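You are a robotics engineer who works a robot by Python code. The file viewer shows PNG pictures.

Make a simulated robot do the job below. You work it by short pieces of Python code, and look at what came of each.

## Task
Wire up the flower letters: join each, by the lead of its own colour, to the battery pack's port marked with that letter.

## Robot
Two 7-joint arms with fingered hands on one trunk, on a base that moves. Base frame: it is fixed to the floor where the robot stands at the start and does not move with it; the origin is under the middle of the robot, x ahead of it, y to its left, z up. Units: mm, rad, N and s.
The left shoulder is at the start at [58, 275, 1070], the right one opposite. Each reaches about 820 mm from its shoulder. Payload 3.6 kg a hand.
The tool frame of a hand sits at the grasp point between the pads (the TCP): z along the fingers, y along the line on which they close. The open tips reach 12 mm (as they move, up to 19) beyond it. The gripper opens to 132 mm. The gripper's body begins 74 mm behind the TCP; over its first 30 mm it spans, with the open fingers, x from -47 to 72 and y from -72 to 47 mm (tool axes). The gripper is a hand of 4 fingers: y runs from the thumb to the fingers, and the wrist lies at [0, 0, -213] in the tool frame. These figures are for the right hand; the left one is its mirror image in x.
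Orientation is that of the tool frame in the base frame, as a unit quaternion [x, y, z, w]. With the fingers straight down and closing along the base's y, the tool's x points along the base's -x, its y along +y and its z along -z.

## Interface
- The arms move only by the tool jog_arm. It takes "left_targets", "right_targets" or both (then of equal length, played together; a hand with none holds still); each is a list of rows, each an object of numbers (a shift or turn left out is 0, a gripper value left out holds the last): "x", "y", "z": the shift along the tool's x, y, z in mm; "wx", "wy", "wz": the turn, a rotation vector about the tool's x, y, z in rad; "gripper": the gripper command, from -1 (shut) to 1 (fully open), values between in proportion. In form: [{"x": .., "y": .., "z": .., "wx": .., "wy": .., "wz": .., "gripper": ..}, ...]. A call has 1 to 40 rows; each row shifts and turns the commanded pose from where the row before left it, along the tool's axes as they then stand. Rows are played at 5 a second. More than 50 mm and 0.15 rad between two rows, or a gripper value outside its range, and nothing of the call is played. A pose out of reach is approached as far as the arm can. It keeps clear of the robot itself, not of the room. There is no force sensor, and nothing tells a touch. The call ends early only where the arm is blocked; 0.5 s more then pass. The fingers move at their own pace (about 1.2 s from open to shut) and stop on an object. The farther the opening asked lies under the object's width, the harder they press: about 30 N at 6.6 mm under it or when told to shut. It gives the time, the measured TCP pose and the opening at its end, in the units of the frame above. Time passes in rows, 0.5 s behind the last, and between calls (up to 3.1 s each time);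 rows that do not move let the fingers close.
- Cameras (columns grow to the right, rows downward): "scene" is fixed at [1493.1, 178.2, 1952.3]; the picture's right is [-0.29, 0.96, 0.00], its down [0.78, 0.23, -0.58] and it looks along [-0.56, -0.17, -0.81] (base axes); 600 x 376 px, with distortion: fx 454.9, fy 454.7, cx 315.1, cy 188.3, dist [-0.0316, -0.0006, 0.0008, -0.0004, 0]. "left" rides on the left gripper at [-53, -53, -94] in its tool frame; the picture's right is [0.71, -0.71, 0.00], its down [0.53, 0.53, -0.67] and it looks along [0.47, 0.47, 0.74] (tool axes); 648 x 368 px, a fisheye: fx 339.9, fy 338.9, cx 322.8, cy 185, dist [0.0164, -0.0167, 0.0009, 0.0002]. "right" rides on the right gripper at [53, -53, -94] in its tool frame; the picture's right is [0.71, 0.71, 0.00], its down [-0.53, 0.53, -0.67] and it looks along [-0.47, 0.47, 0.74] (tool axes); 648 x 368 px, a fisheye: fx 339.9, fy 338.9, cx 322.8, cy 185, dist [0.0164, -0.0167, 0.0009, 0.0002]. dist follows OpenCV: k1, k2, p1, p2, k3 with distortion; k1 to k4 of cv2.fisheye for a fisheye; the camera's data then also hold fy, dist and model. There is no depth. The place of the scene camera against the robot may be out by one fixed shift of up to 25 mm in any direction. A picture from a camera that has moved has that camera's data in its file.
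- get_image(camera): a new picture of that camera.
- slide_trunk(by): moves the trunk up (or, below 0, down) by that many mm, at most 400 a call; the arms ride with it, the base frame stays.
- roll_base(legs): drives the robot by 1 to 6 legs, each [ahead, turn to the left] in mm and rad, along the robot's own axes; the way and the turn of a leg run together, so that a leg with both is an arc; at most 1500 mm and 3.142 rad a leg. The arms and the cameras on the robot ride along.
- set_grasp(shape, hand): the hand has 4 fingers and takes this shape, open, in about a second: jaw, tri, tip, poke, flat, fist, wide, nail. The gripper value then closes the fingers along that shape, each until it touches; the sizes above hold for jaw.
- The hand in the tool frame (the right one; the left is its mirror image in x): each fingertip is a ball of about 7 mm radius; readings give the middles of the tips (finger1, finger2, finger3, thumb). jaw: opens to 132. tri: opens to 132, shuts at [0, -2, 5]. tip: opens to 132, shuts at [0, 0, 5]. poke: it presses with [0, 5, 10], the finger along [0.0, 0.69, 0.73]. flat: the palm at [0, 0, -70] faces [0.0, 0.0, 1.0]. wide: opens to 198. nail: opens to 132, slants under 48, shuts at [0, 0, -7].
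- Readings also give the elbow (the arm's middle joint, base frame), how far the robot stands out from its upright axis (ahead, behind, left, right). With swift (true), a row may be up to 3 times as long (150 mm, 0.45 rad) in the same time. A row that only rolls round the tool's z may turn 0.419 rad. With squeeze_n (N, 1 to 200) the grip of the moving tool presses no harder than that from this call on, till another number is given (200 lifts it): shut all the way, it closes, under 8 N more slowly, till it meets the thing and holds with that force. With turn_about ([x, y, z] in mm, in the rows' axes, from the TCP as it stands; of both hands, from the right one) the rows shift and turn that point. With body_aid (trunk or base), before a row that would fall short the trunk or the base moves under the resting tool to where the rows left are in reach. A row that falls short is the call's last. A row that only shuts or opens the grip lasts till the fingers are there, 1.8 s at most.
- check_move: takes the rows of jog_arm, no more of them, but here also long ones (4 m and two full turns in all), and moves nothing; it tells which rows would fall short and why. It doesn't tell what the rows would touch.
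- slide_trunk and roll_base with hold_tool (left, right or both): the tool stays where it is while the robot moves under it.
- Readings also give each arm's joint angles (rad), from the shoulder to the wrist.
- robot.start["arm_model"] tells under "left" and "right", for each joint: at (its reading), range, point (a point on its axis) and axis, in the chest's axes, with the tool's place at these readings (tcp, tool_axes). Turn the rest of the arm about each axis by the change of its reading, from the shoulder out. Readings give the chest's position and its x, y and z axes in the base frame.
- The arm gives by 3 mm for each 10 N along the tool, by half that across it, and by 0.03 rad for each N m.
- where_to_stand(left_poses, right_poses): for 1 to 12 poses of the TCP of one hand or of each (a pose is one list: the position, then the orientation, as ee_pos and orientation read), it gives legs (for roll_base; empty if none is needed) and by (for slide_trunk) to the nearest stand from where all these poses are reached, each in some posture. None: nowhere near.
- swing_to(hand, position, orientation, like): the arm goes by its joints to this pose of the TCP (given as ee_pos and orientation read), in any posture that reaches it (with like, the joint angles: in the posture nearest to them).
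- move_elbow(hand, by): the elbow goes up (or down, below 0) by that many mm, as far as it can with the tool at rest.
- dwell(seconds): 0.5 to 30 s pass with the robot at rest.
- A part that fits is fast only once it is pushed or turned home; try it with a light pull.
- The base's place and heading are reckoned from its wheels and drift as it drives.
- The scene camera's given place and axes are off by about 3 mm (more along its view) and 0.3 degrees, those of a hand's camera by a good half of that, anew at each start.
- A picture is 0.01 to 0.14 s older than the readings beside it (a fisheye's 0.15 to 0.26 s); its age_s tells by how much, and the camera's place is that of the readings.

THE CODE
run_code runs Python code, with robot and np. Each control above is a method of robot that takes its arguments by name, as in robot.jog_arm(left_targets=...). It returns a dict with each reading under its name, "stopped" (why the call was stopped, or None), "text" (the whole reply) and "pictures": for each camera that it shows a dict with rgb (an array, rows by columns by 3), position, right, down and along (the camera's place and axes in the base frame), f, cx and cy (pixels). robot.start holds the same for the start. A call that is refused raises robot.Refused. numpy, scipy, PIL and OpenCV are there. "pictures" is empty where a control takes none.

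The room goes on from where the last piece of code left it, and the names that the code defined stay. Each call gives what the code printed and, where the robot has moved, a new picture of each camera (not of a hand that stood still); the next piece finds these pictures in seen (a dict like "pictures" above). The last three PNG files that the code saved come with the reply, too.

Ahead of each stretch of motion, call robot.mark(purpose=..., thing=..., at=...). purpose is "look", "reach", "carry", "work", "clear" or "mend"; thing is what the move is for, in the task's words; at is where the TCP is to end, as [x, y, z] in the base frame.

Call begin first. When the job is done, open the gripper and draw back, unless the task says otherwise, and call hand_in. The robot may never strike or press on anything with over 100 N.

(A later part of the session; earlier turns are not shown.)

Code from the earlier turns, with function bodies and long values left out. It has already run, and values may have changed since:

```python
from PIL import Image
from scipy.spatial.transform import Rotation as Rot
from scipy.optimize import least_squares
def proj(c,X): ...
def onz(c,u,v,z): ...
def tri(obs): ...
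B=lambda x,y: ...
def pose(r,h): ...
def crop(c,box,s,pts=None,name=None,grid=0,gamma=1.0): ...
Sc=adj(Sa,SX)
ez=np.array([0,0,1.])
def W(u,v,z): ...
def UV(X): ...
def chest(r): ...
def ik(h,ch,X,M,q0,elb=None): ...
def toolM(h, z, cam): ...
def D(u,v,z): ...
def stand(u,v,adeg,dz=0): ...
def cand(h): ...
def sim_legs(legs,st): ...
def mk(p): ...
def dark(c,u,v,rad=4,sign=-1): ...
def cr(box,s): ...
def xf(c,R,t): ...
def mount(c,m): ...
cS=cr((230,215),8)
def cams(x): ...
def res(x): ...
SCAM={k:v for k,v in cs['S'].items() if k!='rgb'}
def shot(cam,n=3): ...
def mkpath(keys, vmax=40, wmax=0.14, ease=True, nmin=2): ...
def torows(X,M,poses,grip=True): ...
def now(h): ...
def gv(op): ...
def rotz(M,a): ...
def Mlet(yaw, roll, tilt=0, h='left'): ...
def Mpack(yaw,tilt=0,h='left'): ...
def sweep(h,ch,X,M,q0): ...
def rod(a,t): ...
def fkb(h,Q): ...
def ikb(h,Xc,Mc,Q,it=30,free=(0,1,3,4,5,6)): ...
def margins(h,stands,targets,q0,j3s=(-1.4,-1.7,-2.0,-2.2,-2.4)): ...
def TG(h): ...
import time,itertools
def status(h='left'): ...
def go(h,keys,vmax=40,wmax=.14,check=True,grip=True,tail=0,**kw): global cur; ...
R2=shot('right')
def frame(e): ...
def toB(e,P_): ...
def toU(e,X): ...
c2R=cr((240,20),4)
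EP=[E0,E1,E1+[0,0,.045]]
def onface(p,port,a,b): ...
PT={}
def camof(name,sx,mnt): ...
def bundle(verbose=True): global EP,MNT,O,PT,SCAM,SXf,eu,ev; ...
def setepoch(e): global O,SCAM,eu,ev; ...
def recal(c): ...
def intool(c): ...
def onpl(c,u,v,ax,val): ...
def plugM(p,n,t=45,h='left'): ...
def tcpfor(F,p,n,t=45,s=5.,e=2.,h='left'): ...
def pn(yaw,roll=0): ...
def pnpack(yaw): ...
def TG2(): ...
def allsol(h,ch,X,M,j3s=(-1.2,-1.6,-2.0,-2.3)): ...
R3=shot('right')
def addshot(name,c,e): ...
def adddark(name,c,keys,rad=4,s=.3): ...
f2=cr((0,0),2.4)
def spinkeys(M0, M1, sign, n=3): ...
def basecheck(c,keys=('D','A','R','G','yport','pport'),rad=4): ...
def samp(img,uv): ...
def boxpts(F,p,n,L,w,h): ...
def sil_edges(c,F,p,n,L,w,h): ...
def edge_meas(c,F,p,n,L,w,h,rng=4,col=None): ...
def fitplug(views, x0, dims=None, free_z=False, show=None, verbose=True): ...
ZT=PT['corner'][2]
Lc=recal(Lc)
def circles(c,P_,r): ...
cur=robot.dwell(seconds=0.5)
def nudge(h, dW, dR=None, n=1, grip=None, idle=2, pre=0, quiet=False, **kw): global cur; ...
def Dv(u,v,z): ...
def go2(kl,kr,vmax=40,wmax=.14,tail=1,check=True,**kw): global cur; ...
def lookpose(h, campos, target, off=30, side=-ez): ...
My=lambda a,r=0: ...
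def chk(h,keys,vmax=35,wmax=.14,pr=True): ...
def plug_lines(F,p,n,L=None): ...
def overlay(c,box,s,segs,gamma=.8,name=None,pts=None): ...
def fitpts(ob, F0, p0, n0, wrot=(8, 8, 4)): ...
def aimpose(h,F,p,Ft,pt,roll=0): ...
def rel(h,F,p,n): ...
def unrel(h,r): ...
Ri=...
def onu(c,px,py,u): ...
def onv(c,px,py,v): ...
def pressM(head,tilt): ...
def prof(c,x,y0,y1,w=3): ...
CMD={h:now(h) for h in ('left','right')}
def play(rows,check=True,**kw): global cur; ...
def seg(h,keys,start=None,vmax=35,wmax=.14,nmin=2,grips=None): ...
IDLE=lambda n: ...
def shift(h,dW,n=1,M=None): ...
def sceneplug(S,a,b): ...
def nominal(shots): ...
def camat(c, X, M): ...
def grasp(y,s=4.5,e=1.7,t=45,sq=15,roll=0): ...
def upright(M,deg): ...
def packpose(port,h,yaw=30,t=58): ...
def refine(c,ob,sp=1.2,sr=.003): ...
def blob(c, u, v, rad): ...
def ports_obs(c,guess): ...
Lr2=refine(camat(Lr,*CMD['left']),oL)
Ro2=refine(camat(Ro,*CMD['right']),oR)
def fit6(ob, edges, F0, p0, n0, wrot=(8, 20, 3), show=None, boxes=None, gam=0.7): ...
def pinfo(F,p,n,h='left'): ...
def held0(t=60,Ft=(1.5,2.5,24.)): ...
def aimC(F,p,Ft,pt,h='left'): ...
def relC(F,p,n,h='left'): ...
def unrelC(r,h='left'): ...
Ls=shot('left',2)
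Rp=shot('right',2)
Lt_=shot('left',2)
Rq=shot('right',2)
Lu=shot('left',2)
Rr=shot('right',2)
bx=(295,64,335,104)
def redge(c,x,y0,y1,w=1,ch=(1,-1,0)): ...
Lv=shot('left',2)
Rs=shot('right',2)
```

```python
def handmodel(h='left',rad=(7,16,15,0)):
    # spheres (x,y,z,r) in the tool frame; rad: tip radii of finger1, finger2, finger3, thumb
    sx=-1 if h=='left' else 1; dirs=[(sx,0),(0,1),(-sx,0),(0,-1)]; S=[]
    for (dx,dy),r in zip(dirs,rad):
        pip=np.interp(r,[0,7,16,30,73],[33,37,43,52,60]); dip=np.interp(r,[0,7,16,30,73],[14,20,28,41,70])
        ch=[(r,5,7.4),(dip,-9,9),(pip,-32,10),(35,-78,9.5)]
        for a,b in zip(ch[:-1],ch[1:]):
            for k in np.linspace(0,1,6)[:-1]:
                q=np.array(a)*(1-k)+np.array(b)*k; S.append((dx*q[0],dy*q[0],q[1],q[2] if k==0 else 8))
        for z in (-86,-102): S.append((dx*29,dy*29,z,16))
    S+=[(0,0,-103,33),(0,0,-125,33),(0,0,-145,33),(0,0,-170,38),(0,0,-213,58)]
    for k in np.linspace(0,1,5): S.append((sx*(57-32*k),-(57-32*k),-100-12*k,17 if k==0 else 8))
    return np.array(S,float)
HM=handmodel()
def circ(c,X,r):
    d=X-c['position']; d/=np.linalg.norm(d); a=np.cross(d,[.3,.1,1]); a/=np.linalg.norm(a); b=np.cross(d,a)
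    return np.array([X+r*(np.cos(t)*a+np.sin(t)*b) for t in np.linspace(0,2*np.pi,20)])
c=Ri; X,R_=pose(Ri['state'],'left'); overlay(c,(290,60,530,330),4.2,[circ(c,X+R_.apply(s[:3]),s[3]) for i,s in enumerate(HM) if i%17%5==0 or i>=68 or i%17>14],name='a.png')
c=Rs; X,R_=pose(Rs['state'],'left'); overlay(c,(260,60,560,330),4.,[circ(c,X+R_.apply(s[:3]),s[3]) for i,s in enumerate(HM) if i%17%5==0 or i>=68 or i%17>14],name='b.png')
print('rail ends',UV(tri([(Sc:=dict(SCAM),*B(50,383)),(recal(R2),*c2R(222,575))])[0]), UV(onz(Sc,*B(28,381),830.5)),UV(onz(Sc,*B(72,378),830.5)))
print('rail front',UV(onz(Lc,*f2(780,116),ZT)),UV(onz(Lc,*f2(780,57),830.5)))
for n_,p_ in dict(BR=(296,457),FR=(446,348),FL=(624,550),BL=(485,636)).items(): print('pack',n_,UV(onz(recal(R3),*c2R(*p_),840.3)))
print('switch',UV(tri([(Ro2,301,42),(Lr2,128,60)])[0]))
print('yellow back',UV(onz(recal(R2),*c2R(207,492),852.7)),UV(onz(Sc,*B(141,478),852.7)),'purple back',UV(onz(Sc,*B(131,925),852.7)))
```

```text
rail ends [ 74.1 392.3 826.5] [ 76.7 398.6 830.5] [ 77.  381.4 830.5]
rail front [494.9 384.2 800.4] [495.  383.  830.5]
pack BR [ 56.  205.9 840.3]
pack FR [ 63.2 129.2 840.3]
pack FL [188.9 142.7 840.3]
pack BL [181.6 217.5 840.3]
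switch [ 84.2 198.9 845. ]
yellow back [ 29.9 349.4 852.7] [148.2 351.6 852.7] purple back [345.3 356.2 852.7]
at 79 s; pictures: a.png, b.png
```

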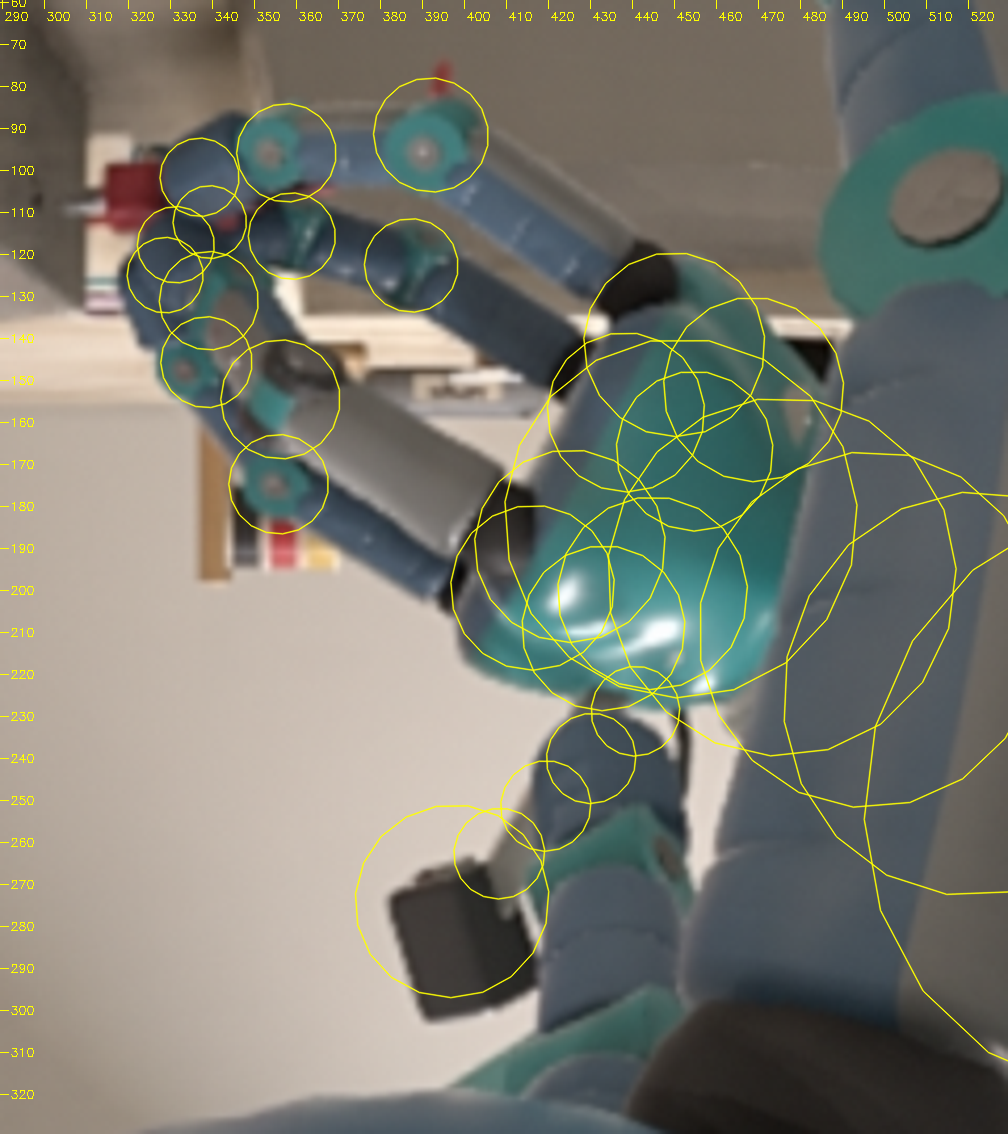

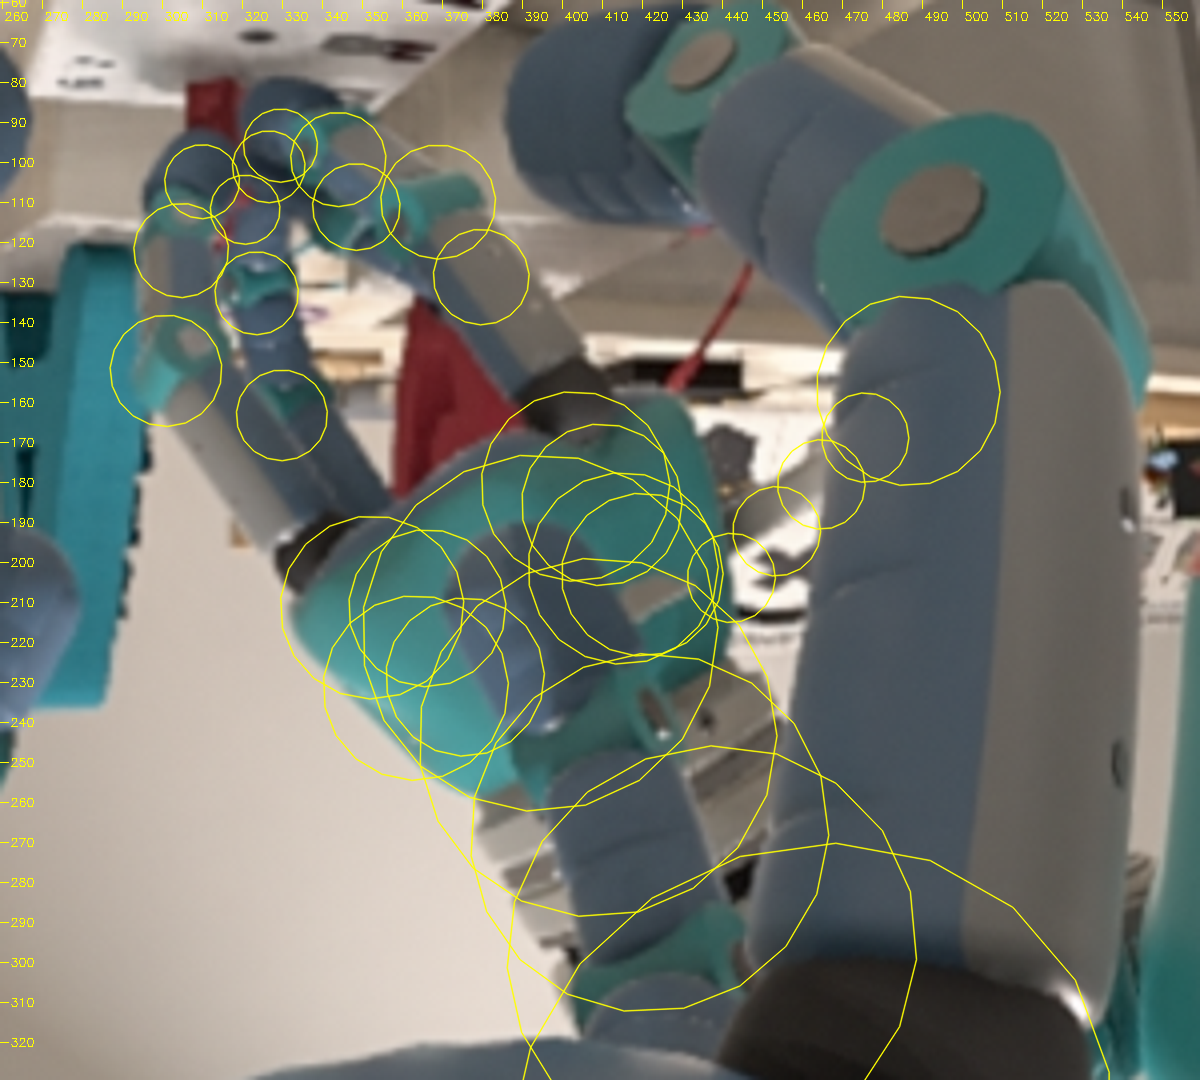

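```python
HM=handmodel(); HM[-5,:3]=[-62,-62,-104]; HM[0,2]+=2; HM[5,2]+=2
HR=lambda r:handmodel('right',(r,r,r,r))
LET=dict(red=[274.3,42.5,1.,'G'],cyan=[312.0,164.6,-17.0,'A'],purple=[286.3,289.3,0.,'D'],yellow=[87.8,283.0,0.,'R'])  # port u,v, yaw of the pin's way in
def sdbox(P_,c,hs): q=np.abs(P_-c)-hs; return np.linalg.norm(np.maximum(q,0),axis=1)+np.minimum(q.max(1),0)
def local(P_,u,v,yaw):
    y=np.radians(yaw); d=P_[:,:2]-[u,v]; return np.c_[d@[np.cos(y),-np.sin(y)],d@[np.sin(y),np.cos(y)],P_[:,2]]
def sdf(P_,L,plugs=()):
    o={'table':sdbox(P_,[370,205,780],[370,203,20.4]),'wall':411-P_[:,1],'rail':sdbox(P_,[378,391,815],[302,8.5,15.5]),
       'pack':sdbox(local(P_,122.4,174,-5.6),[0,0,820],[63.2,38.5,20.5]),'switch':sdbox(P_,[84,199,843],[5,4,4])}
    for k,(u,v,yaw,ch_) in L.items():
        Q=local(P_,u,v,yaw); o[k+' plinth']=sdbox(Q,[0,33.5,826.5],[59,33.5,26.2])
        z=Q[:,2]; x=np.abs(Q[:,0])
        if ch_=='A': d2=np.maximum((x-(13+(982.7-z)*.30))*.957,np.maximum(z-982.7,852-z))
        elif ch_=='G': d2=((x/52)**2.4+(np.abs(z-917.7)/65)**2.4)**(1/2.4); d2=(d2-1)*54
        else: d2=sdbox(np.c_[x,z],[0,917.7],[50,65])
        q=np.c_[d2,np.abs(Q[:,1]-42)-14]; o[k]=np.linalg.norm(np.maximum(q,0),axis=1)+np.minimum(q.max(1),0)
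    for k in plugs: o['plug'+k]=np.minimum(sdbox(P_,[*PT[k][:2],853],[6.5,6.5,13]),sdbox(P_,[*PT[k][:2],870],[3,3,15]))
    return o
def clear(X,M,L=None,model=None,plugs=(),skip=()):
    model=HM if model is None else model; P_=UV(X+model[:,:3]@M.T); o=sdf(P_,L or LET,plugs)
    return {k:(round(float((v-model[:,3]).min()),1),int(np.argmin(v-model[:,3]))) for k,v in o.items() if k not in skip}
def worst(cl,n=3): return sorted(((v[0],k,v[1]) for k,v in cl.items()))[:n]
def inspose(L,k,roll,back,t=60,Ft=(1,2.7,25)):
    u,v,yaw,_=L[k]; p,n=pn(yaw,roll); M=plugM(p,n,t)[0]; return W(u,v,838.6)-back*p-M@np.array(Ft),M
def survey(L,k,rolls,t=60,plugs=('G',)):
    for roll in rolls:
        cls=[clear(*inspose(L,k,roll,b,t),L,plugs=plugs,skip=(k+' plinth',)) for b in (14,7,0)]
        print(k,roll,worst({q:min(c[q] for c in cls) for q in cls[0]}))
def moved(**kw):
    L={k:list(v) for k,v in LET.items()}
    for k,(du,dv,da) in kw.items():
        u,v,yaw,ch_=L[k]; y=np.radians(yaw); cu,cv=u+33.5*np.sin(y)+du,v+33.5*np.cos(y)+dv; y2=np.radians(yaw+da); L[k]=[cu-33.5*np.sin(y2),cv-33.5*np.cos(y2),yaw+da,ch_]
    return L
survey(LET,'yellow',(-20,0,15)); survey(moved(yellow=(0,31,0)),'yellow',(-20,0,15))
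survey(LET,'cyan',(30,45,60,75,90)); survey(moved(cyan=(25,0,-15)),'cyan',(0,30,45,60,75))
survey(moved(purple=(0,25,0)),'purple',(-90,-60,-45,45,60,90))
survey(moved(purple=(40,0,-27)),'purple',(30,45,60,75,90))
```

```text
yellow -20 [(-10.3, 'pack', 44), (13.2, 'switch', 44), (22.1, 'table', 44)]
yellow 0 [(-7.5, 'pack', 27), (12.5, 'switch', 44), (31.3, 'table', 22)]
yellow 15 [(-15.2, 'pack', 27), (10.7, 'switch', 44), (24.9, 'table', 27)]
yellow -20 [(4.2, 'pack', 47), (17.4, 'switch', 49), (22.1, 'table', 44)]
yellow 0 [(8.9, 'pack', 29), (17.9, 'switch', 47), (31.3, 'table', 22)]
yellow 15 [(3.5, 'pack', 29), (18.0, 'switch', 47), (24.9, 'table', 27)]
cyan 30 [(-8.2, 'red plinth', 40), (-7.6, 'red', 44), (17.4, 'table', 27)]
cyan 45 [(-7.9, 'red', 44), (-5.5, 'red plinth', 39), (10.7, 'table', 27)]
cyan 60 [(-4.6, 'red', 44), (-2.6, 'red plinth', 39), (5.1, 'table', 27)]
cyan 75 [(-3.8, 'red plinth', 24), (1.0, 'red', 44), (1.1, 'table', 27)]
cyan 90 [(-18.6, 'table', 72), (-9.7, 'red plinth', 27), (8.1, 'red', 44)]
cyan 0 [(7.7, 'red plinth', 44), (20.2, 'red', 61), (31.3, 'table', 22)]
cyan 30 [(13.0, 'red plinth', 42), (17.4, 'table', 27), (30.5, 'red', 44)]
cyan 45 [(10.7, 'table', 27), (18.4, 'red plinth', 41), (32.7, 'cyan', 0)]
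cyan 60 [(5.1, 'table', 27), (24.1, 'red plinth', 39), (33.4, 'cyan', 0)]
cyan 75 [(1.1, 'table', 27), (29.4, 'red plinth', 39), (34.5, 'cyan', 0)]
purple -90 [(-40.0, 'pack', 71), (-23.2, 'cyan plinth', 49), (-21.0, 'table', 72)]
purple -60 [(-21.4, 'cyan', 32), (-19.5, 'cyan plinth', 49), (-13.3, 'red', 72)]
purple -45 [(-33.5, 'red', 72), (-29.1, 'cyan', 32), (-17.2, 'cyan plinth', 49)]
purple 45 [(-37.5, 'cyan', 68), (-25.4, 'cyan plinth', 30), (-12.3, 'red', 72)]
purple 60 [(-34.3, 'cyan', 68), (-30.1, 'cyan plinth', 31), (5.1, 'table', 27)]
purple 90 [(-45.6, 'cyan plinth', 68), (-24.3, 'cyan', 49), (-18.6, 'table', 72)]
purple 30 [(-9.3, 'cyan plinth', 39), (-7.9, 'cyan', 44), (17.4, 'table', 27)]
purple 45 [(-5.8, 'cyan plinth', 39), (-0.6, 'cyan', 44), (10.7, 'table', 27)]
purple 60 [(-0.5, 'cyan plinth', 39), (5.1, 'table', 27), (7.3, 'cyan', 44)]
purple 75 [(1.1, 'table', 27), (4.7, 'cyan plinth', 39), (13.1, 'cyan', 39)]
purple 90 [(-18.6, 'table', 72), (7.9, 'cyan plinth', 22), (18.2, 'cyan', 39)]
at 79 s; pictures: none, as the robot has not moved
```

```python
def corners(l):
    u,v,yaw,_=l; y=np.radians(yaw); ex=np.array([np.cos(y),-np.sin(y)]); ey=np.array([np.sin(y),np.cos(y)])
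    return np.array([[u,v]+a*ex+b*ey for a,b in ((-59,0),(59,0),(59,67),(-59,67))])
def gap(a,b):
    ca=corners(a); cb=corners(b); P_=np.vstack([ca[i]+(ca[(i+1)%4]-ca[i])*k for i in range(4) for k in np.linspace(0,1,12)]); Q=local(np.c_[P_,np.zeros(len(P_))],*b[:3])
    return sdbox(Q[:,:2],[0,33.5],[59,33.5]).min()
def mincl(L,k,roll,plugs=('G','R')):
    return min(min(v[0] for q,v in clear(*inspose(L,k,roll,b),L,plugs=plugs,skip=(k+' plinth','table')).items()) for b in (14,0))
res_=[]
for du,da in itertools.product((0,20,35,45,60,80,110),(-45,-27,-15,0,15,27)):
    L=moved(purple=(du,0,da),yellow=(0,31,0)); dv=382.5-corners(L['purple'])[:,1].max()
    for cyn in ((0,0,0),(25,0,-15),(0,-15,17),(-10,-20,10),(40,-15,-25)):
        L=moved(purple=(du,dv,da),yellow=(0,31,0),cyan=cyn)
        b=max((mincl(L,'purple',r),r) for r in (-65,-50,-30,0,30,50,65)); res_.append((b[0],b[1],du,round(dv),da,cyn,round(gap(L['cyan'],L['red']))))
for r_ in sorted(res_,key=lambda r:(r[2],-r[0])):
    if r_[0]>2: print(r_)
```

```text
(15.3, 65, 0, -6, -45, (-10, -20, 10), 26)
(13.9, 65, 0, -6, -45, (0, -15, 17), 38)
(5.9, 65, 0, 3, -27, (-10, -20, 10), 26)
(4.2, -30, 0, 12, 15, (40, -15, -25), 9)
(3.7, -30, 0, 12, 15, (25, 0, -15), 28)
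(27.2, 65, 20, -6, -45, (-10, -20, 10), 26)
(19.4, 65, 20, -6, -45, (0, -15, 17), 38)
(8.2, 65, 20, 3, -27, (0, -15, 17), 38)
(7.5, 65, 20, 3, -27, (-10, -20, 10), 26)
(6.8, 65, 20, -6, -45, (0, 0, 0), 38)
(2.9, 65, 20, 12, -15, (-10, -20, 10), 26)
(33.9, 65, 35, -6, -45, (-10, -20, 10), 26)
(28.8, 65, 35, -6, -45, (0, -15, 17), 38)
(16.3, 65, 35, -6, -45, (0, 0, 0), 38)
(14.3, 65, 35, 3, -27, (-10, -20, 10), 26)
(8.7, 65, 35, 12, -15, (-10, -20, 10), 26)
(8.3, 65, 35, 3, -27, (0, -15, 17), 38)
(6.4, 65, 35, -6, -45, (40, -15, -25), 9)
(4.3, 65, 35, 12, -15, (0, -15, 17), 38)
(3.5, -30, 35, 3, 27, (40, -15, -25), 9)
(2.3, 65, 35, -6, -45, (25, 0, -15), 28)
(33.9, 65, 45, -6, -45, (0, -15, 17), 38)
(33.9, 65, 45, -6, -45, (-10, -20, 10), 26)
(24.3, 65, 45, -6, -45, (0, 0, 0), 38)
(22.1, 65, 45, 3, -27, (-10, -20, 10), 26)
(13.0, 65, 45, -6, -45, (40, -15, -25), 9)
(12.0, 65, 45, 3, -27, (0, -15, 17), 38)
(10.1, 65, 45, -6, -45, (25, 0, -15), 28)
(9.4, 65, 45, 12, -15, (0, -15, 17), 38)
(9.0, 65, 45, 12, -15, (-10, -20, 10), 26)
(8.4, -30, 45, 3, 27, (40, -15, -25), 9)
(7.3, 65, 45, 3, -27, (0, 0, 0), 38)
(2.1, 65, 45, 26, 0, (-10, -20, 10), 26)
(33.9, 65, 60, -6, -45, (0, 0, 0), 38)
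(33.9, 65, 60, -6, -45, (0, -15, 17), 38)
(33.9, 65, 60, -6, -45, (-10, -20, 10), 26)
(33.4, 65, 60, 3, -27, (-10, -20, 10), 26)
(23.7, 65, 60, -6, -45, (40, -15, -25), 9)
(22.9, 65, 60, 3, -27, (0, -15, 17), 38)
(22.5, 65, 60, -6, -45, (25, 0, -15), 28)
(19.4, 65, 60, 3, -27, (0, 0, 0), 38)
(17.0, 65, 60, 12, -15, (-10, -20, 10), 26)
(12.1, 65, 60, 26, 0, (-10, -20, 10), 26)
(10.1, 65, 60, 12, -15, (0, -15, 17), 38)
(6.5, 65, 60, 12, -15, (0, 0, 0), 38)
(4.7, 65, 60, 3, -27, (40, -15, -25), 9)
(4.3, 65, 60, 3, -27, (25, 0, -15), 28)
(3.9, 65, 60, 26, 0, (0, -15, 17), 38)
(33.9, 65, 80, -6, -45, (0, 0, 0), 38)
(33.9, 65, 80, -6, -45, (25, 0, -15), 28)
(33.9, 65, 80, -6, -45, (0, -15, 17), 38)
(33.9, 65, 80, -6, -45, (-10, -20, 10), 26)
(33.9, 65, 80, -6, -45, (40, -15, -25), 9)
(33.9, 65, 80, 3, -27, (0, 0, 0), 38)
(33.9, 65, 80, 3, -27, (0, -15, 17), 38)
(33.9, 65, 80, 3, -27, (-10, -20, 10), 26)
(33.8, 65, 80, 12, -15, (-10, -20, 10), 26)
(24.2, 65, 80, 12, -15, (0, 0, 0), 38)
(21.8, 65, 80, 12, -15, (0, -15, 17), 38)
(19.2, 65, 80, 3, -27, (25, 0, -15), 28)
(18.9, 65, 80, 26, 0, (-10, -20, 10), 26)
(14.4, 65, 80, 3, -27, (40, -15, -25), 9)
(13.9, 65, 80, 26, 0, (0, -15, 17), 38)
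(7.5, 65, 80, 12, -15, (25, 0, -15), 28)
(7.3, 65, 80, 26, 0, (0, 0, 0), 38)
(4.6, 65, 80, 12, -15, (40, -15, -25), 9)
(33.9, 65, 110, -6, -45, (0, 0, 0), 38)
(33.9, 65, 110, -6, -45, (25, 0, -15), 28)
(33.9, 65, 110, -6, -45, (0, -15, 17), 38)
(33.9, 65, 110, -6, -45, (-10, -20, 10), 26)
(33.9, 65, 110, -6, -45, (40, -15, -25), 9)
(33.9, 65, 110, 3, -27, (0, 0, 0), 38)
(33.9, 65, 110, 3, -27, (25, 0, -15), 28)
(33.9, 65, 110, 3, -27, (0, -15, 17), 38)
(33.9, 65, 110, 3, -27, (-10, -20, 10), 26)
(33.9, 65, 110, 12, -15, (0, 0, 0), 38)
(33.9, 65, 110, 12, -15, (0, -15, 17), 38)
(33.9, 65, 110, 12, -15, (-10, -20, 10), 26)
(33.9, 65, 110, 26, 0, (-10, -20, 10), 26)
(33.7, 65, 110, 3, -27, (40, -15, -25), 9)
(28.7, 65, 110, 26, 0, (0, -15, 17), 38)
(28.4, 65, 110, 26, 0, (0, 0, 0), 38)
(26.0, 65, 110, 12, -15, (25, 0, -15), 28)
(20.4, 65, 110, 12, -15, (40, -15, -25), 9)
(14.4, 65, 110, 12, 15, (-10, -20, 10), 26)
(11.6, 65, 110, 26, 0, (25, 0, -15), 28)
(10.8, 65, 110, 12, 15, (0, -15, 17), 38)
(10.6, 65, 110, 26, 0, (40, -15, -25), 9)
(6.5, 65, 110, 12, 15, (0, 0, 0), 38)
at 79 s; pictures: none, as the robot has not moved
```

```python
X0_,M0_=CMD['left']; nG=pnpack(30)[1]
robot.mark(purpose='clear',thing='the red plug in port G',at=list(W(140,110,1030)))
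X1=X0_-1.8*ez
rows=[dict(shift('left',-1.8*ez)[0],gripper=gv(32))]+IDLE(2)+seg('left',[(X1+25*nG+14*ez,M0_),(X1+50*nG+70*ez,M0_),(W(140,100,1030),M0_)],(X1,M0_),vmax=30)
play(dict(left=rows+IDLE(1)))
Rt=shot('right',1); Sp=shot('scene',1); crop(Rt,(220,10,460,250),4.2,None,'a.png',20,.8); crop(Sp,(220,60,460,330),4.,None,'b.png',20,.8)
```

```text
t 81.4 left UV [ 139.3  100.8 1029.5] meas-cmd [-0.7  0.8 -0.5] mrad [ 1.7  4.7 -2.8] gap 31.6 q [2.18, 0.309, -1.829, 1.435, -1.391, 1.377, -1.943] elb [ 332.  -79. 1315.]
at 81 s; pictures: scene, left, a.png, b.png
```

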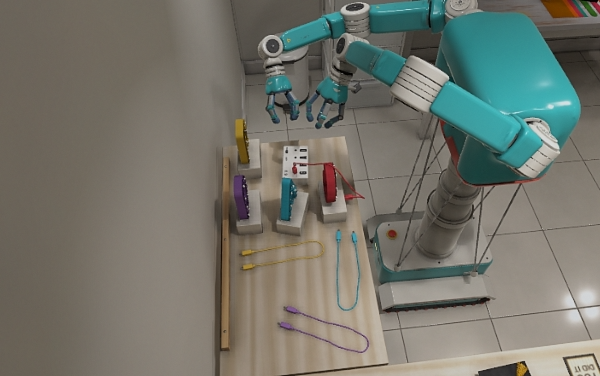

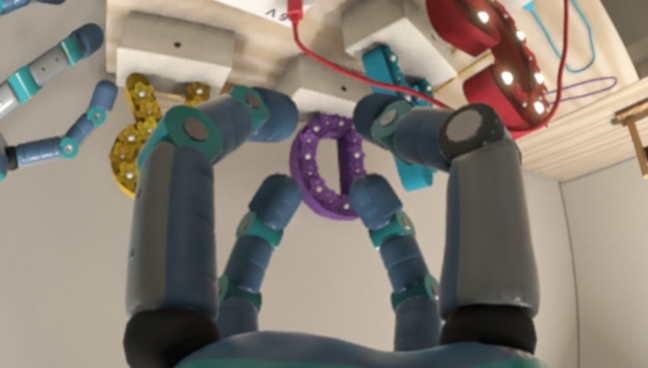

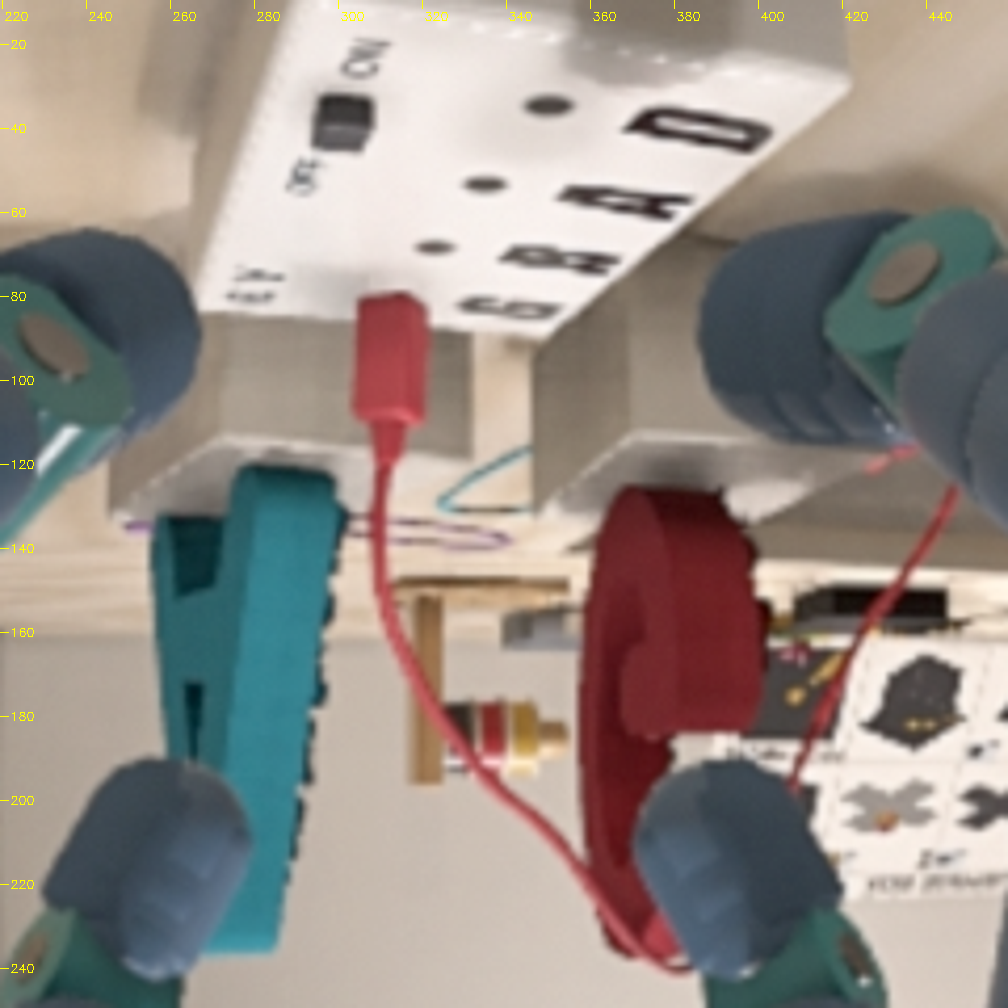

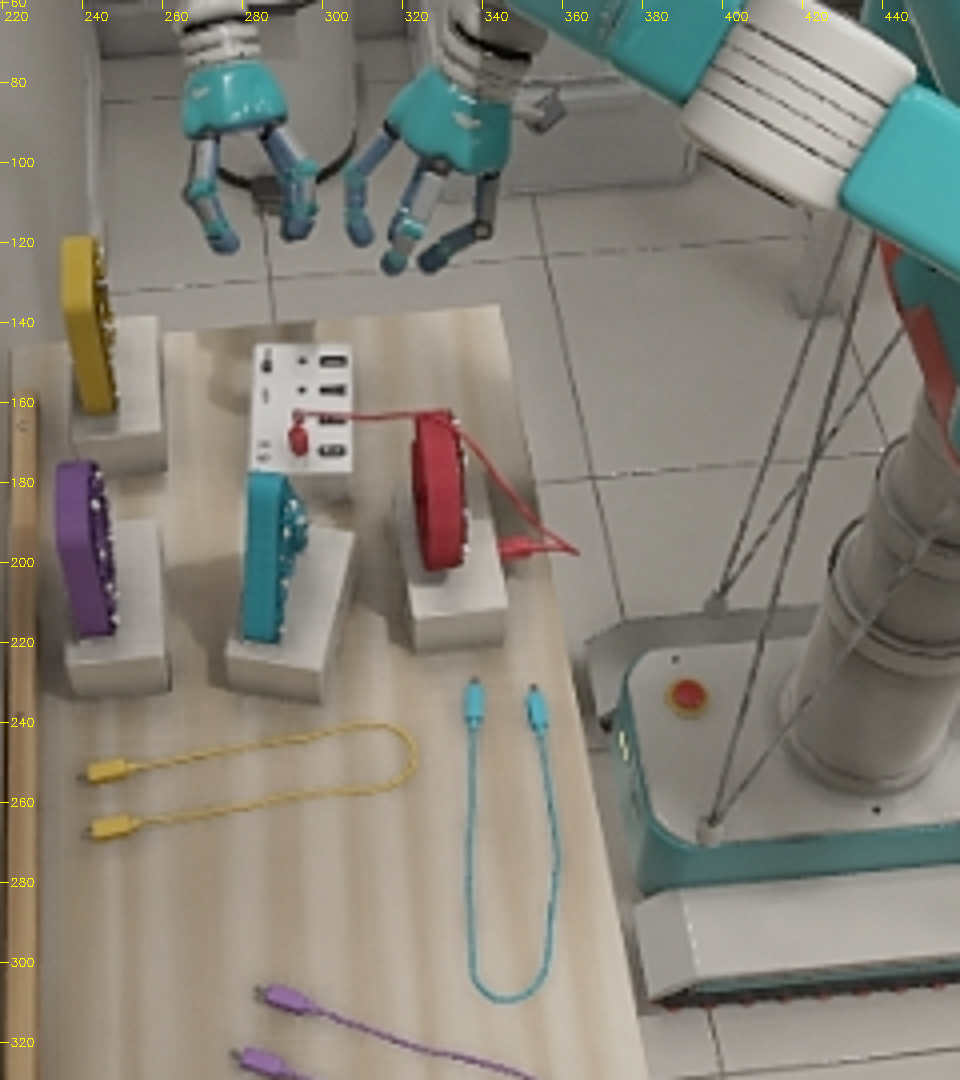

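```python
robot.mark(purpose='reach',thing='the yellow R and its lead',at=list(W(140,220,1030)))
cur=robot.roll_base(legs=[[120,0]],hold_tool='right'); print(cur['text'])
CMD={h:now(h) for h in CMD}
Ru=shot('right',2); Lw=shot('left',2)
allp=np.array([W(*PT[k]) for k in ('R','A','D','yport','pport','yFR','yFL','pFL','pFR','screw2')])
crop(Ru,(0,0,648,368),2.2,proj(Ru,allp),'a.png',50); crop(Lw,(0,0,648,368),2.2,proj(Lw,allp),'b.png',50); print(UV(now('left')[0]),UV(now('right')[0]))
```

```text
time: 84.4
left_ee_pos: [682.3, -175.5, 1029.3]
left_orientation: [0.962, 0.052, 0.215, 0.157]
left_finger_gap: 31.6
left_shape: jaw
left_fingertips: [[-22.8, -0.6, 5.4], [0.7, 23.5, 4.4], [22.7, -0.3, 5.0], [-0.5, -21.5, 5.2]]
left_joint angles: [2.18, 0.309, -1.829, 1.435, -1.391, 1.379, -1.943]
left_elbow: [794.1, 66.4, 1312.6]
right_ee_pos: [560.0, -199.1, 924.1]
right_orientation: [0.108, 0.912, 0.244, 0.312]
right_finger_gap: 59.3
right_shape: jaw
right_fingertips: [[37.3, 0.1, 4.9], [-0.3, 37.7, 4.5], [-36.9, 0.0, 5.0], [-0.2, -36.1, 5.1]]
right_joint angles: [1.082, 0.913, -1.014, 1.599, -1.103, 1.107, 1.285]
right_elbow: [165.1, -151.8, 1078.4]
trunk travel left (down, up): [-413.0, 262.0]
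robot x, y, heading: [500.9, 283.1, -1.202]
stands out: [555.0, 260.0, 346.0, 537.0]
chest position: [502.2, 275.9, 1136.6]
chest axes: [[0.356, -0.9339, -0.0343], [0.9344, 0.3562, 0.0001], [0.0121, -0.0321, 0.9994]]
[ 136.7  219.2 1029.3] [ 14.5 194.9 924.1]
at 84 s; pictures: scene, left, a.png, b.png
```

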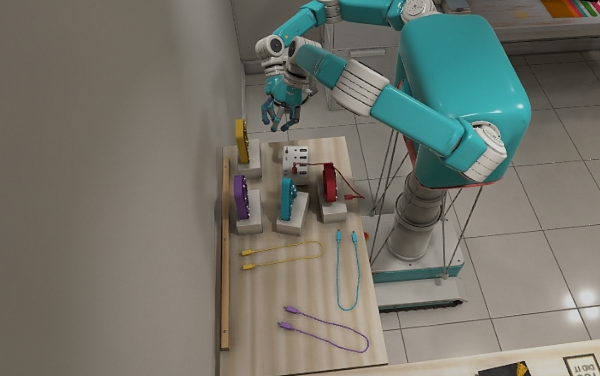

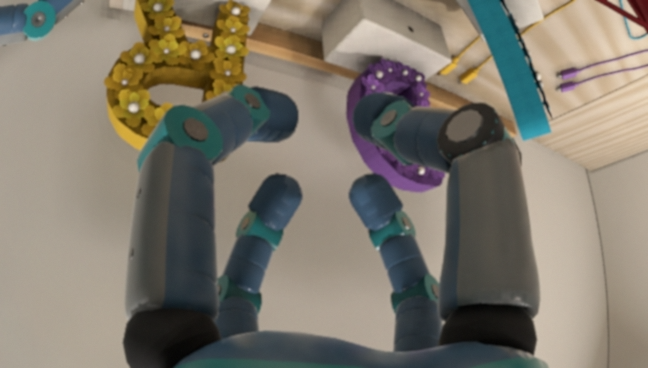

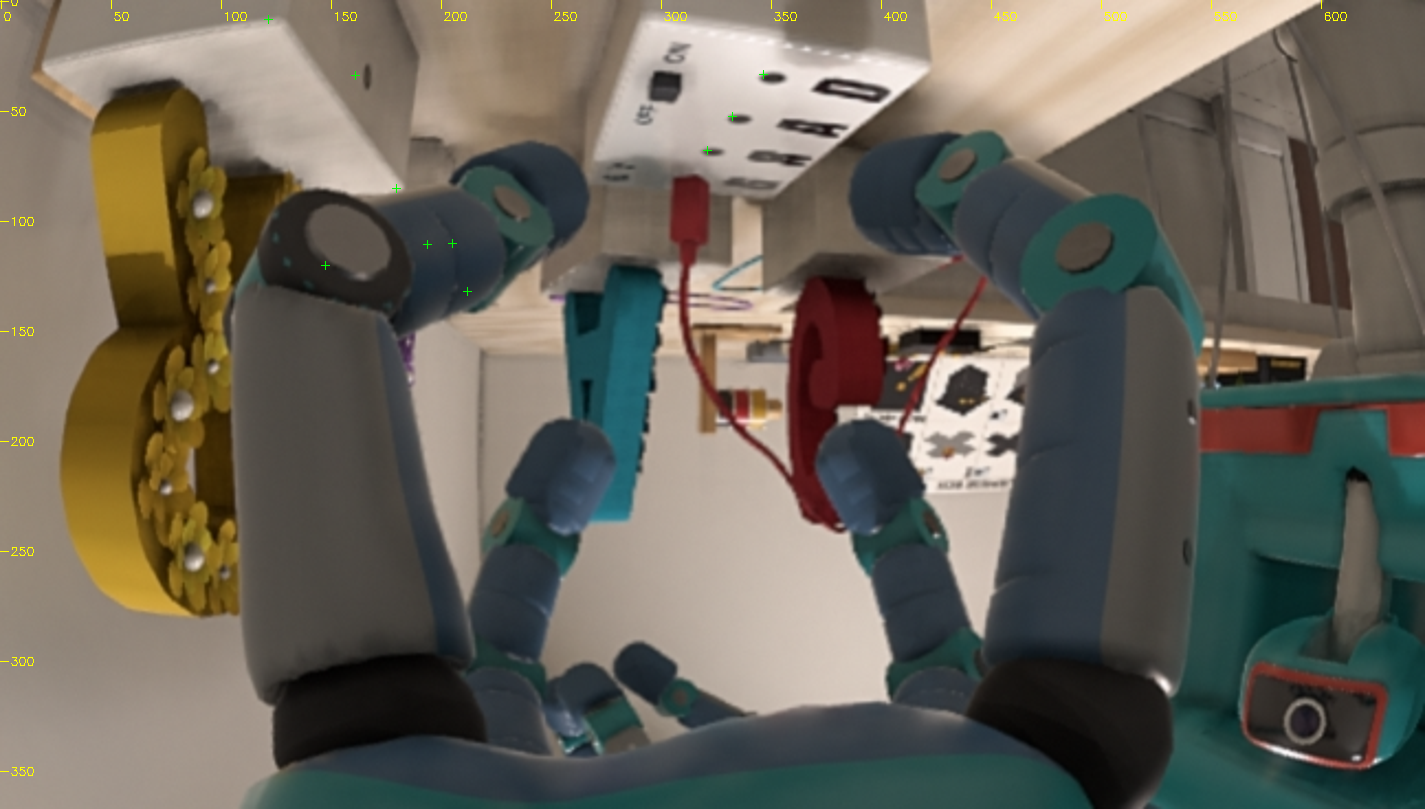

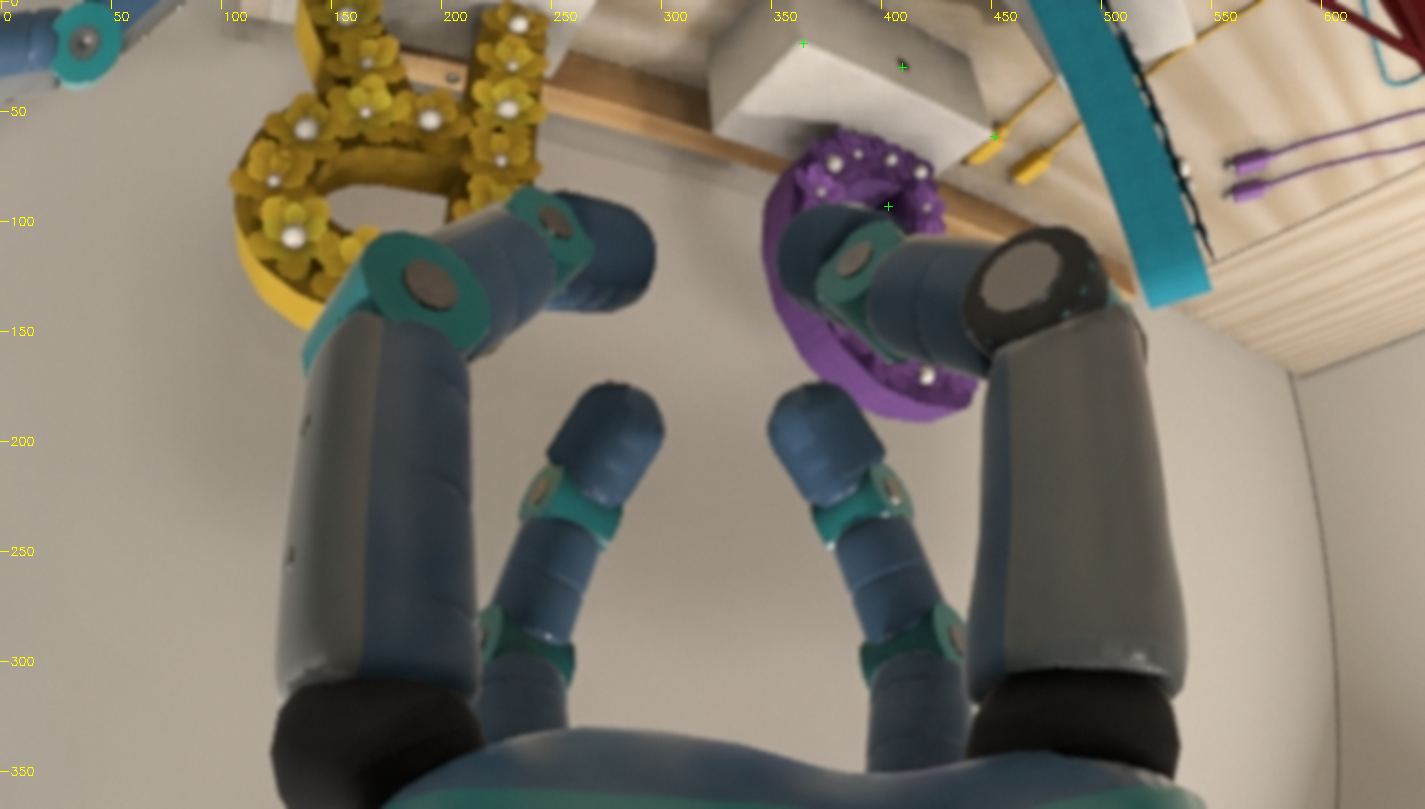

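```python
def replane(views):
    # views: list of (cam, [(landmark, pixel)]) ; refits the table's place in the odometry frame
    e0=EP[-1].copy()
    def res(x):
        return np.r_[np.concatenate([((proj(c,toB(e0+x,np.array([PT[k] for k,_ in ob])))-np.array([q for _,q in ob]))*np.linalg.norm(W(*PT[ob[0][0]])-c['position'])/340).ravel() for c,ob in views]),x[2]*100]
    f=least_squares(res,np.zeros(3),x_scale=[1,1,.003]); print('shift',f.x[:2],'mrad',round(f.x[2]*1e3,1),'res mm',f.fun.round(1)); EP.append(e0+f.x); setepoch(EP[-1])
f3=cr((0,0),2.2)
replane([(Ru,[('R',blob(Ru,324,68.5,7)),('A',blob(Ru,335.5,53.5,8)),('D',blob(Ru,350.5,34.7,9)),('yport',blob(Ru,166.5,34.5,8))]),(Lw,[('pport',blob(Lw,*f3(903,64),6)),('pFR',f3(803,44)),('pFL',f3(994,135))])])
def pathclear(h,rows,L=None,model=None,plugs=('G',),skip=()):
    X,M=CMD[h]; out={}
    for i,r in enumerate(rows):
        X=X+M@np.array([r.get(k,0) for k in 'xyz']); M=M@Rot.from_rotvec([r.get(k,0) for k in ('wx','wy','wz')]).as_matrix()
        for k,v in clear(X,M,L,model,plugs,skip).items():
            if k not in out or v[0]<out[k][0]: out[k]=(v[0],k,'row',i,'sph',v[1])
    print(h,len(rows),sorted(out.values())[:4])
HO=handmodel('left',(25,25,25,25)); HO[-5,:3]=[-62,-62,-104]
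HRs=HR(7); HRs[-5,:3]=[62,-62,-104]; HRo=HR(37); HRo[-5,:3]=[62,-62,-104]
Sq=shot('scene',2); f,yw=sceneplug(Sq,cS(97,306),cS(170,295)); print(f,yw)
Xg,Mg=tcpfor(W(*f,ZT+5.5),*pn(yw),s=5.5,e=1.7); Xp=Xg-8*Mg[:,2]+24*ez
X0_,M0_=CMD['left']; sk=spinkeys(M0_,Mg,-1)
rl=seg('left',[(W(230,245,1045),upright(sk(.35),8)),(W(345,265,1030),upright(sk(.7),6)),(W(408,290,950),sk(.95)),(Xp,Mg)],grips={0:gv(36)})
MP=pressM(30,40); X0r,M0r=CMD['right']; sk=spinkeys(M0r,MP,0)
rr=IDLE(3)+seg('right',[(W(45,225,905),sk(.6)),(W(84,252,858),MP),(W(89,262,838),MP)],vmax=20,nmin=len(rl)-6); rr[0]['gripper']=-1.
pathclear('left',rl,model=HO); pathclear('right',rr,model=HRs); play(dict(left=rl,right=rr),check='only')
```

```text
shift [1.5 4.7] mrad -10.9 res mm [-0.1 -0.1  0.  -0.1  0.  -0.1 -0.9 -0.6 -0.2  0.9  1.1 -1.5  0.   0.2 -1.1]
[407.5 347.4] 3.6689748892916993
left 24 [(14.4, 'purple plinth', 'row', 23, 'sph', 44), (25.6, 'purple', 'row', 23, 'sph', 61), (26.1, 'cyan', 'row', 23, 'sph', 72), (26.2, 'table', 'row', 23, 'sph', 17)]
right 21 [(-3.4, 'pack', 'row', 20, 'sph', 10), (-0.6, 'switch', 'row', 19, 'sph', 10), (0.6, 'yellow plinth', 'row', 20, 'sph', 39), (23.2, 'table', 'row', 20, 'sph', 0)]
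ok 24
at 84 s; pictures: scene
```

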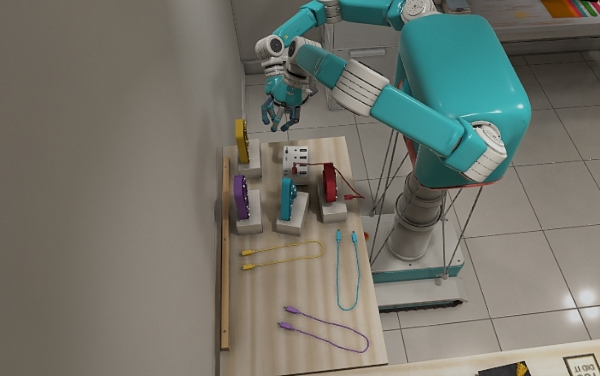

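```python
for head in (10,30,45):
    for tilt in (25,32,40):
        MP=pressM(head,tilt)
        for z in (846,):
            vs=np.arange(255,285,.5); v=[v for v in vs if clear(W(89,v,z),MP,None,HRs)['yellow plinth'][0]<=0][0]
            cl=clear(W(89,v,z),MP,None,HRs); i=cl['yellow plinth'][1]; print(head,tilt,v,'touch sph',i,UV(W(89,v,z)+MP@HRs[i,:3]),worst(clear(W(89,v-4,z),MP,None,HRs,('G',),('yellow plinth',))),cl['yellow'])
```

```text
10 25 265.5 touch sph 37 [ 80.1 275.2 853.5] [(15.1, 'pack', 10), (21.0, 'switch', 10), (24.9, 'yellow', 44)] (20.9, 44)
10 32 266.5 touch sph 37 [ 79.9 275.3 854.4] [(10.4, 'pack', 10), (17.9, 'switch', 10), (28.8, 'yellow', 44)] (24.8, 44)
10 40 267.5 touch sph 35 [ 83.5 275.2 848.7] [(5.3, 'pack', 10), (15.5, 'switch', 10), (31.1, 'yellow', 39)] (27.1, 39)
30 25 263.0 touch sph 38 [ 82.6 276.5 856.8] [(10.4, 'switch', 10), (13.7, 'pack', 8), (20.1, 'yellow', 44)] (16.1, 44)
30 32 264.0 touch sph 37 [ 83.5 275.4 854.4] [(6.1, 'switch', 10), (9.1, 'pack', 10), (23.4, 'yellow', 44)] (19.4, 44)
30 40 265.5 touch sph 37 [ 82.9 275.8 855.3] [(2.5, 'switch', 10), (3.7, 'pack', 10), (26.9, 'yellow', 44)] (22.9, 44)
45 25 261.5 touch sph 38 [ 86.3 276.2 856.8] [(9.5, 'switch', 10), (13.5, 'pack', 8), (17.8, 'yellow', 44)] (13.8, 44)
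45 32 263.0 touch sph 37 [ 86.6 275.4 854.4] [(5.7, 'switch', 10), (9.3, 'pack', 10), (19.8, 'yellow', 44)] (15.8, 44)
45 40 264.0 touch sph 37 [ 85.7 275.5 855.3] [(1.9, 'switch', 10), (3.9, 'pack', 10), (22.9, 'yellow', 44)] (18.9, 44)
at 84 s; pictures: none, as the robot has not moved
```

```python
MP=pressM(12,28); sk=spinkeys(M0r,MP,0)
rr=IDLE(3)+seg('right',[(W(45,228,915),sk(.6)),(W(88,254,872),MP),(W(98,262,841),MP)],vmax=20,nmin=len(rl)-6); rr[0]['gripper']=-1.
pathclear('right',rr,model=HRs); pathclear('right',rr[:7],model=HRo)
robot.mark(purpose='reach',thing='the yellow lead\'s first plug',at=list(Xg))
if play(dict(left=rl+IDLE(1),right=rr)):
    print(cur['right_fingertips'])
    Lx=shot('left',1); y=fitplug([camat(Lx,*CMD['left'])],[*f,yw,ZT+5.5],show='a.png')
    Rv=shot('right',1); Sq=shot('scene',1); crop(Sq,(215,100,325,210),9,None,'b.png',10,.8)
```

```text
right 21 [(1.4, 'yellow plinth', 'row', 20, 'sph', 39), (8.0, 'pack', 'row', 20, 'sph', 10), (22.4, 'switch', 'row', 20, 'sph', 61), (25.7, 'yellow', 'row', 20, 'sph', 44)]
right 7 [(52.3, 'yellow', 'row', 6, 'sph', 44), (69.0, 'yellow plinth', 'row', 6, 'sph', 51), (72.5, 'pack', 'row', 6, 'sph', 0), (83.9, 'switch', 'row', 6, 'sph', 0)]
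t 89.7 left UV [407.8 327.  849.2] meas-cmd [ 1.6 -0.4 -0.8] mrad [-4.5  0.7  0. ] gap 35.8 q [1.543, 0.984, -1.953, 1.77, -2.602, 0.829, 1.066] elb [ 580.   40. 1181.]
t 89.7 right UV [ 97.5 260.9 842.4] meas-cmd [-0.5 -1.1  1.4] mrad [-3.2  2.9  1.7] gap 0.1 q [0.813, 0.113, -0.627, 1.555, -2.85, 1.649, 3.021] elb [-134.   -7.  928.]
[[5.8, -0.2, 5.5], [-0.3, 5.5, 2.9], [-6.1, 0.3, 5.5], [-0.4, -3.1, 4.7]]
fit [409.7 345.8   8.  805.9] rms px 0.18 [26]
at 90 s; pictures: scene, right, left, a.png, b.png
```

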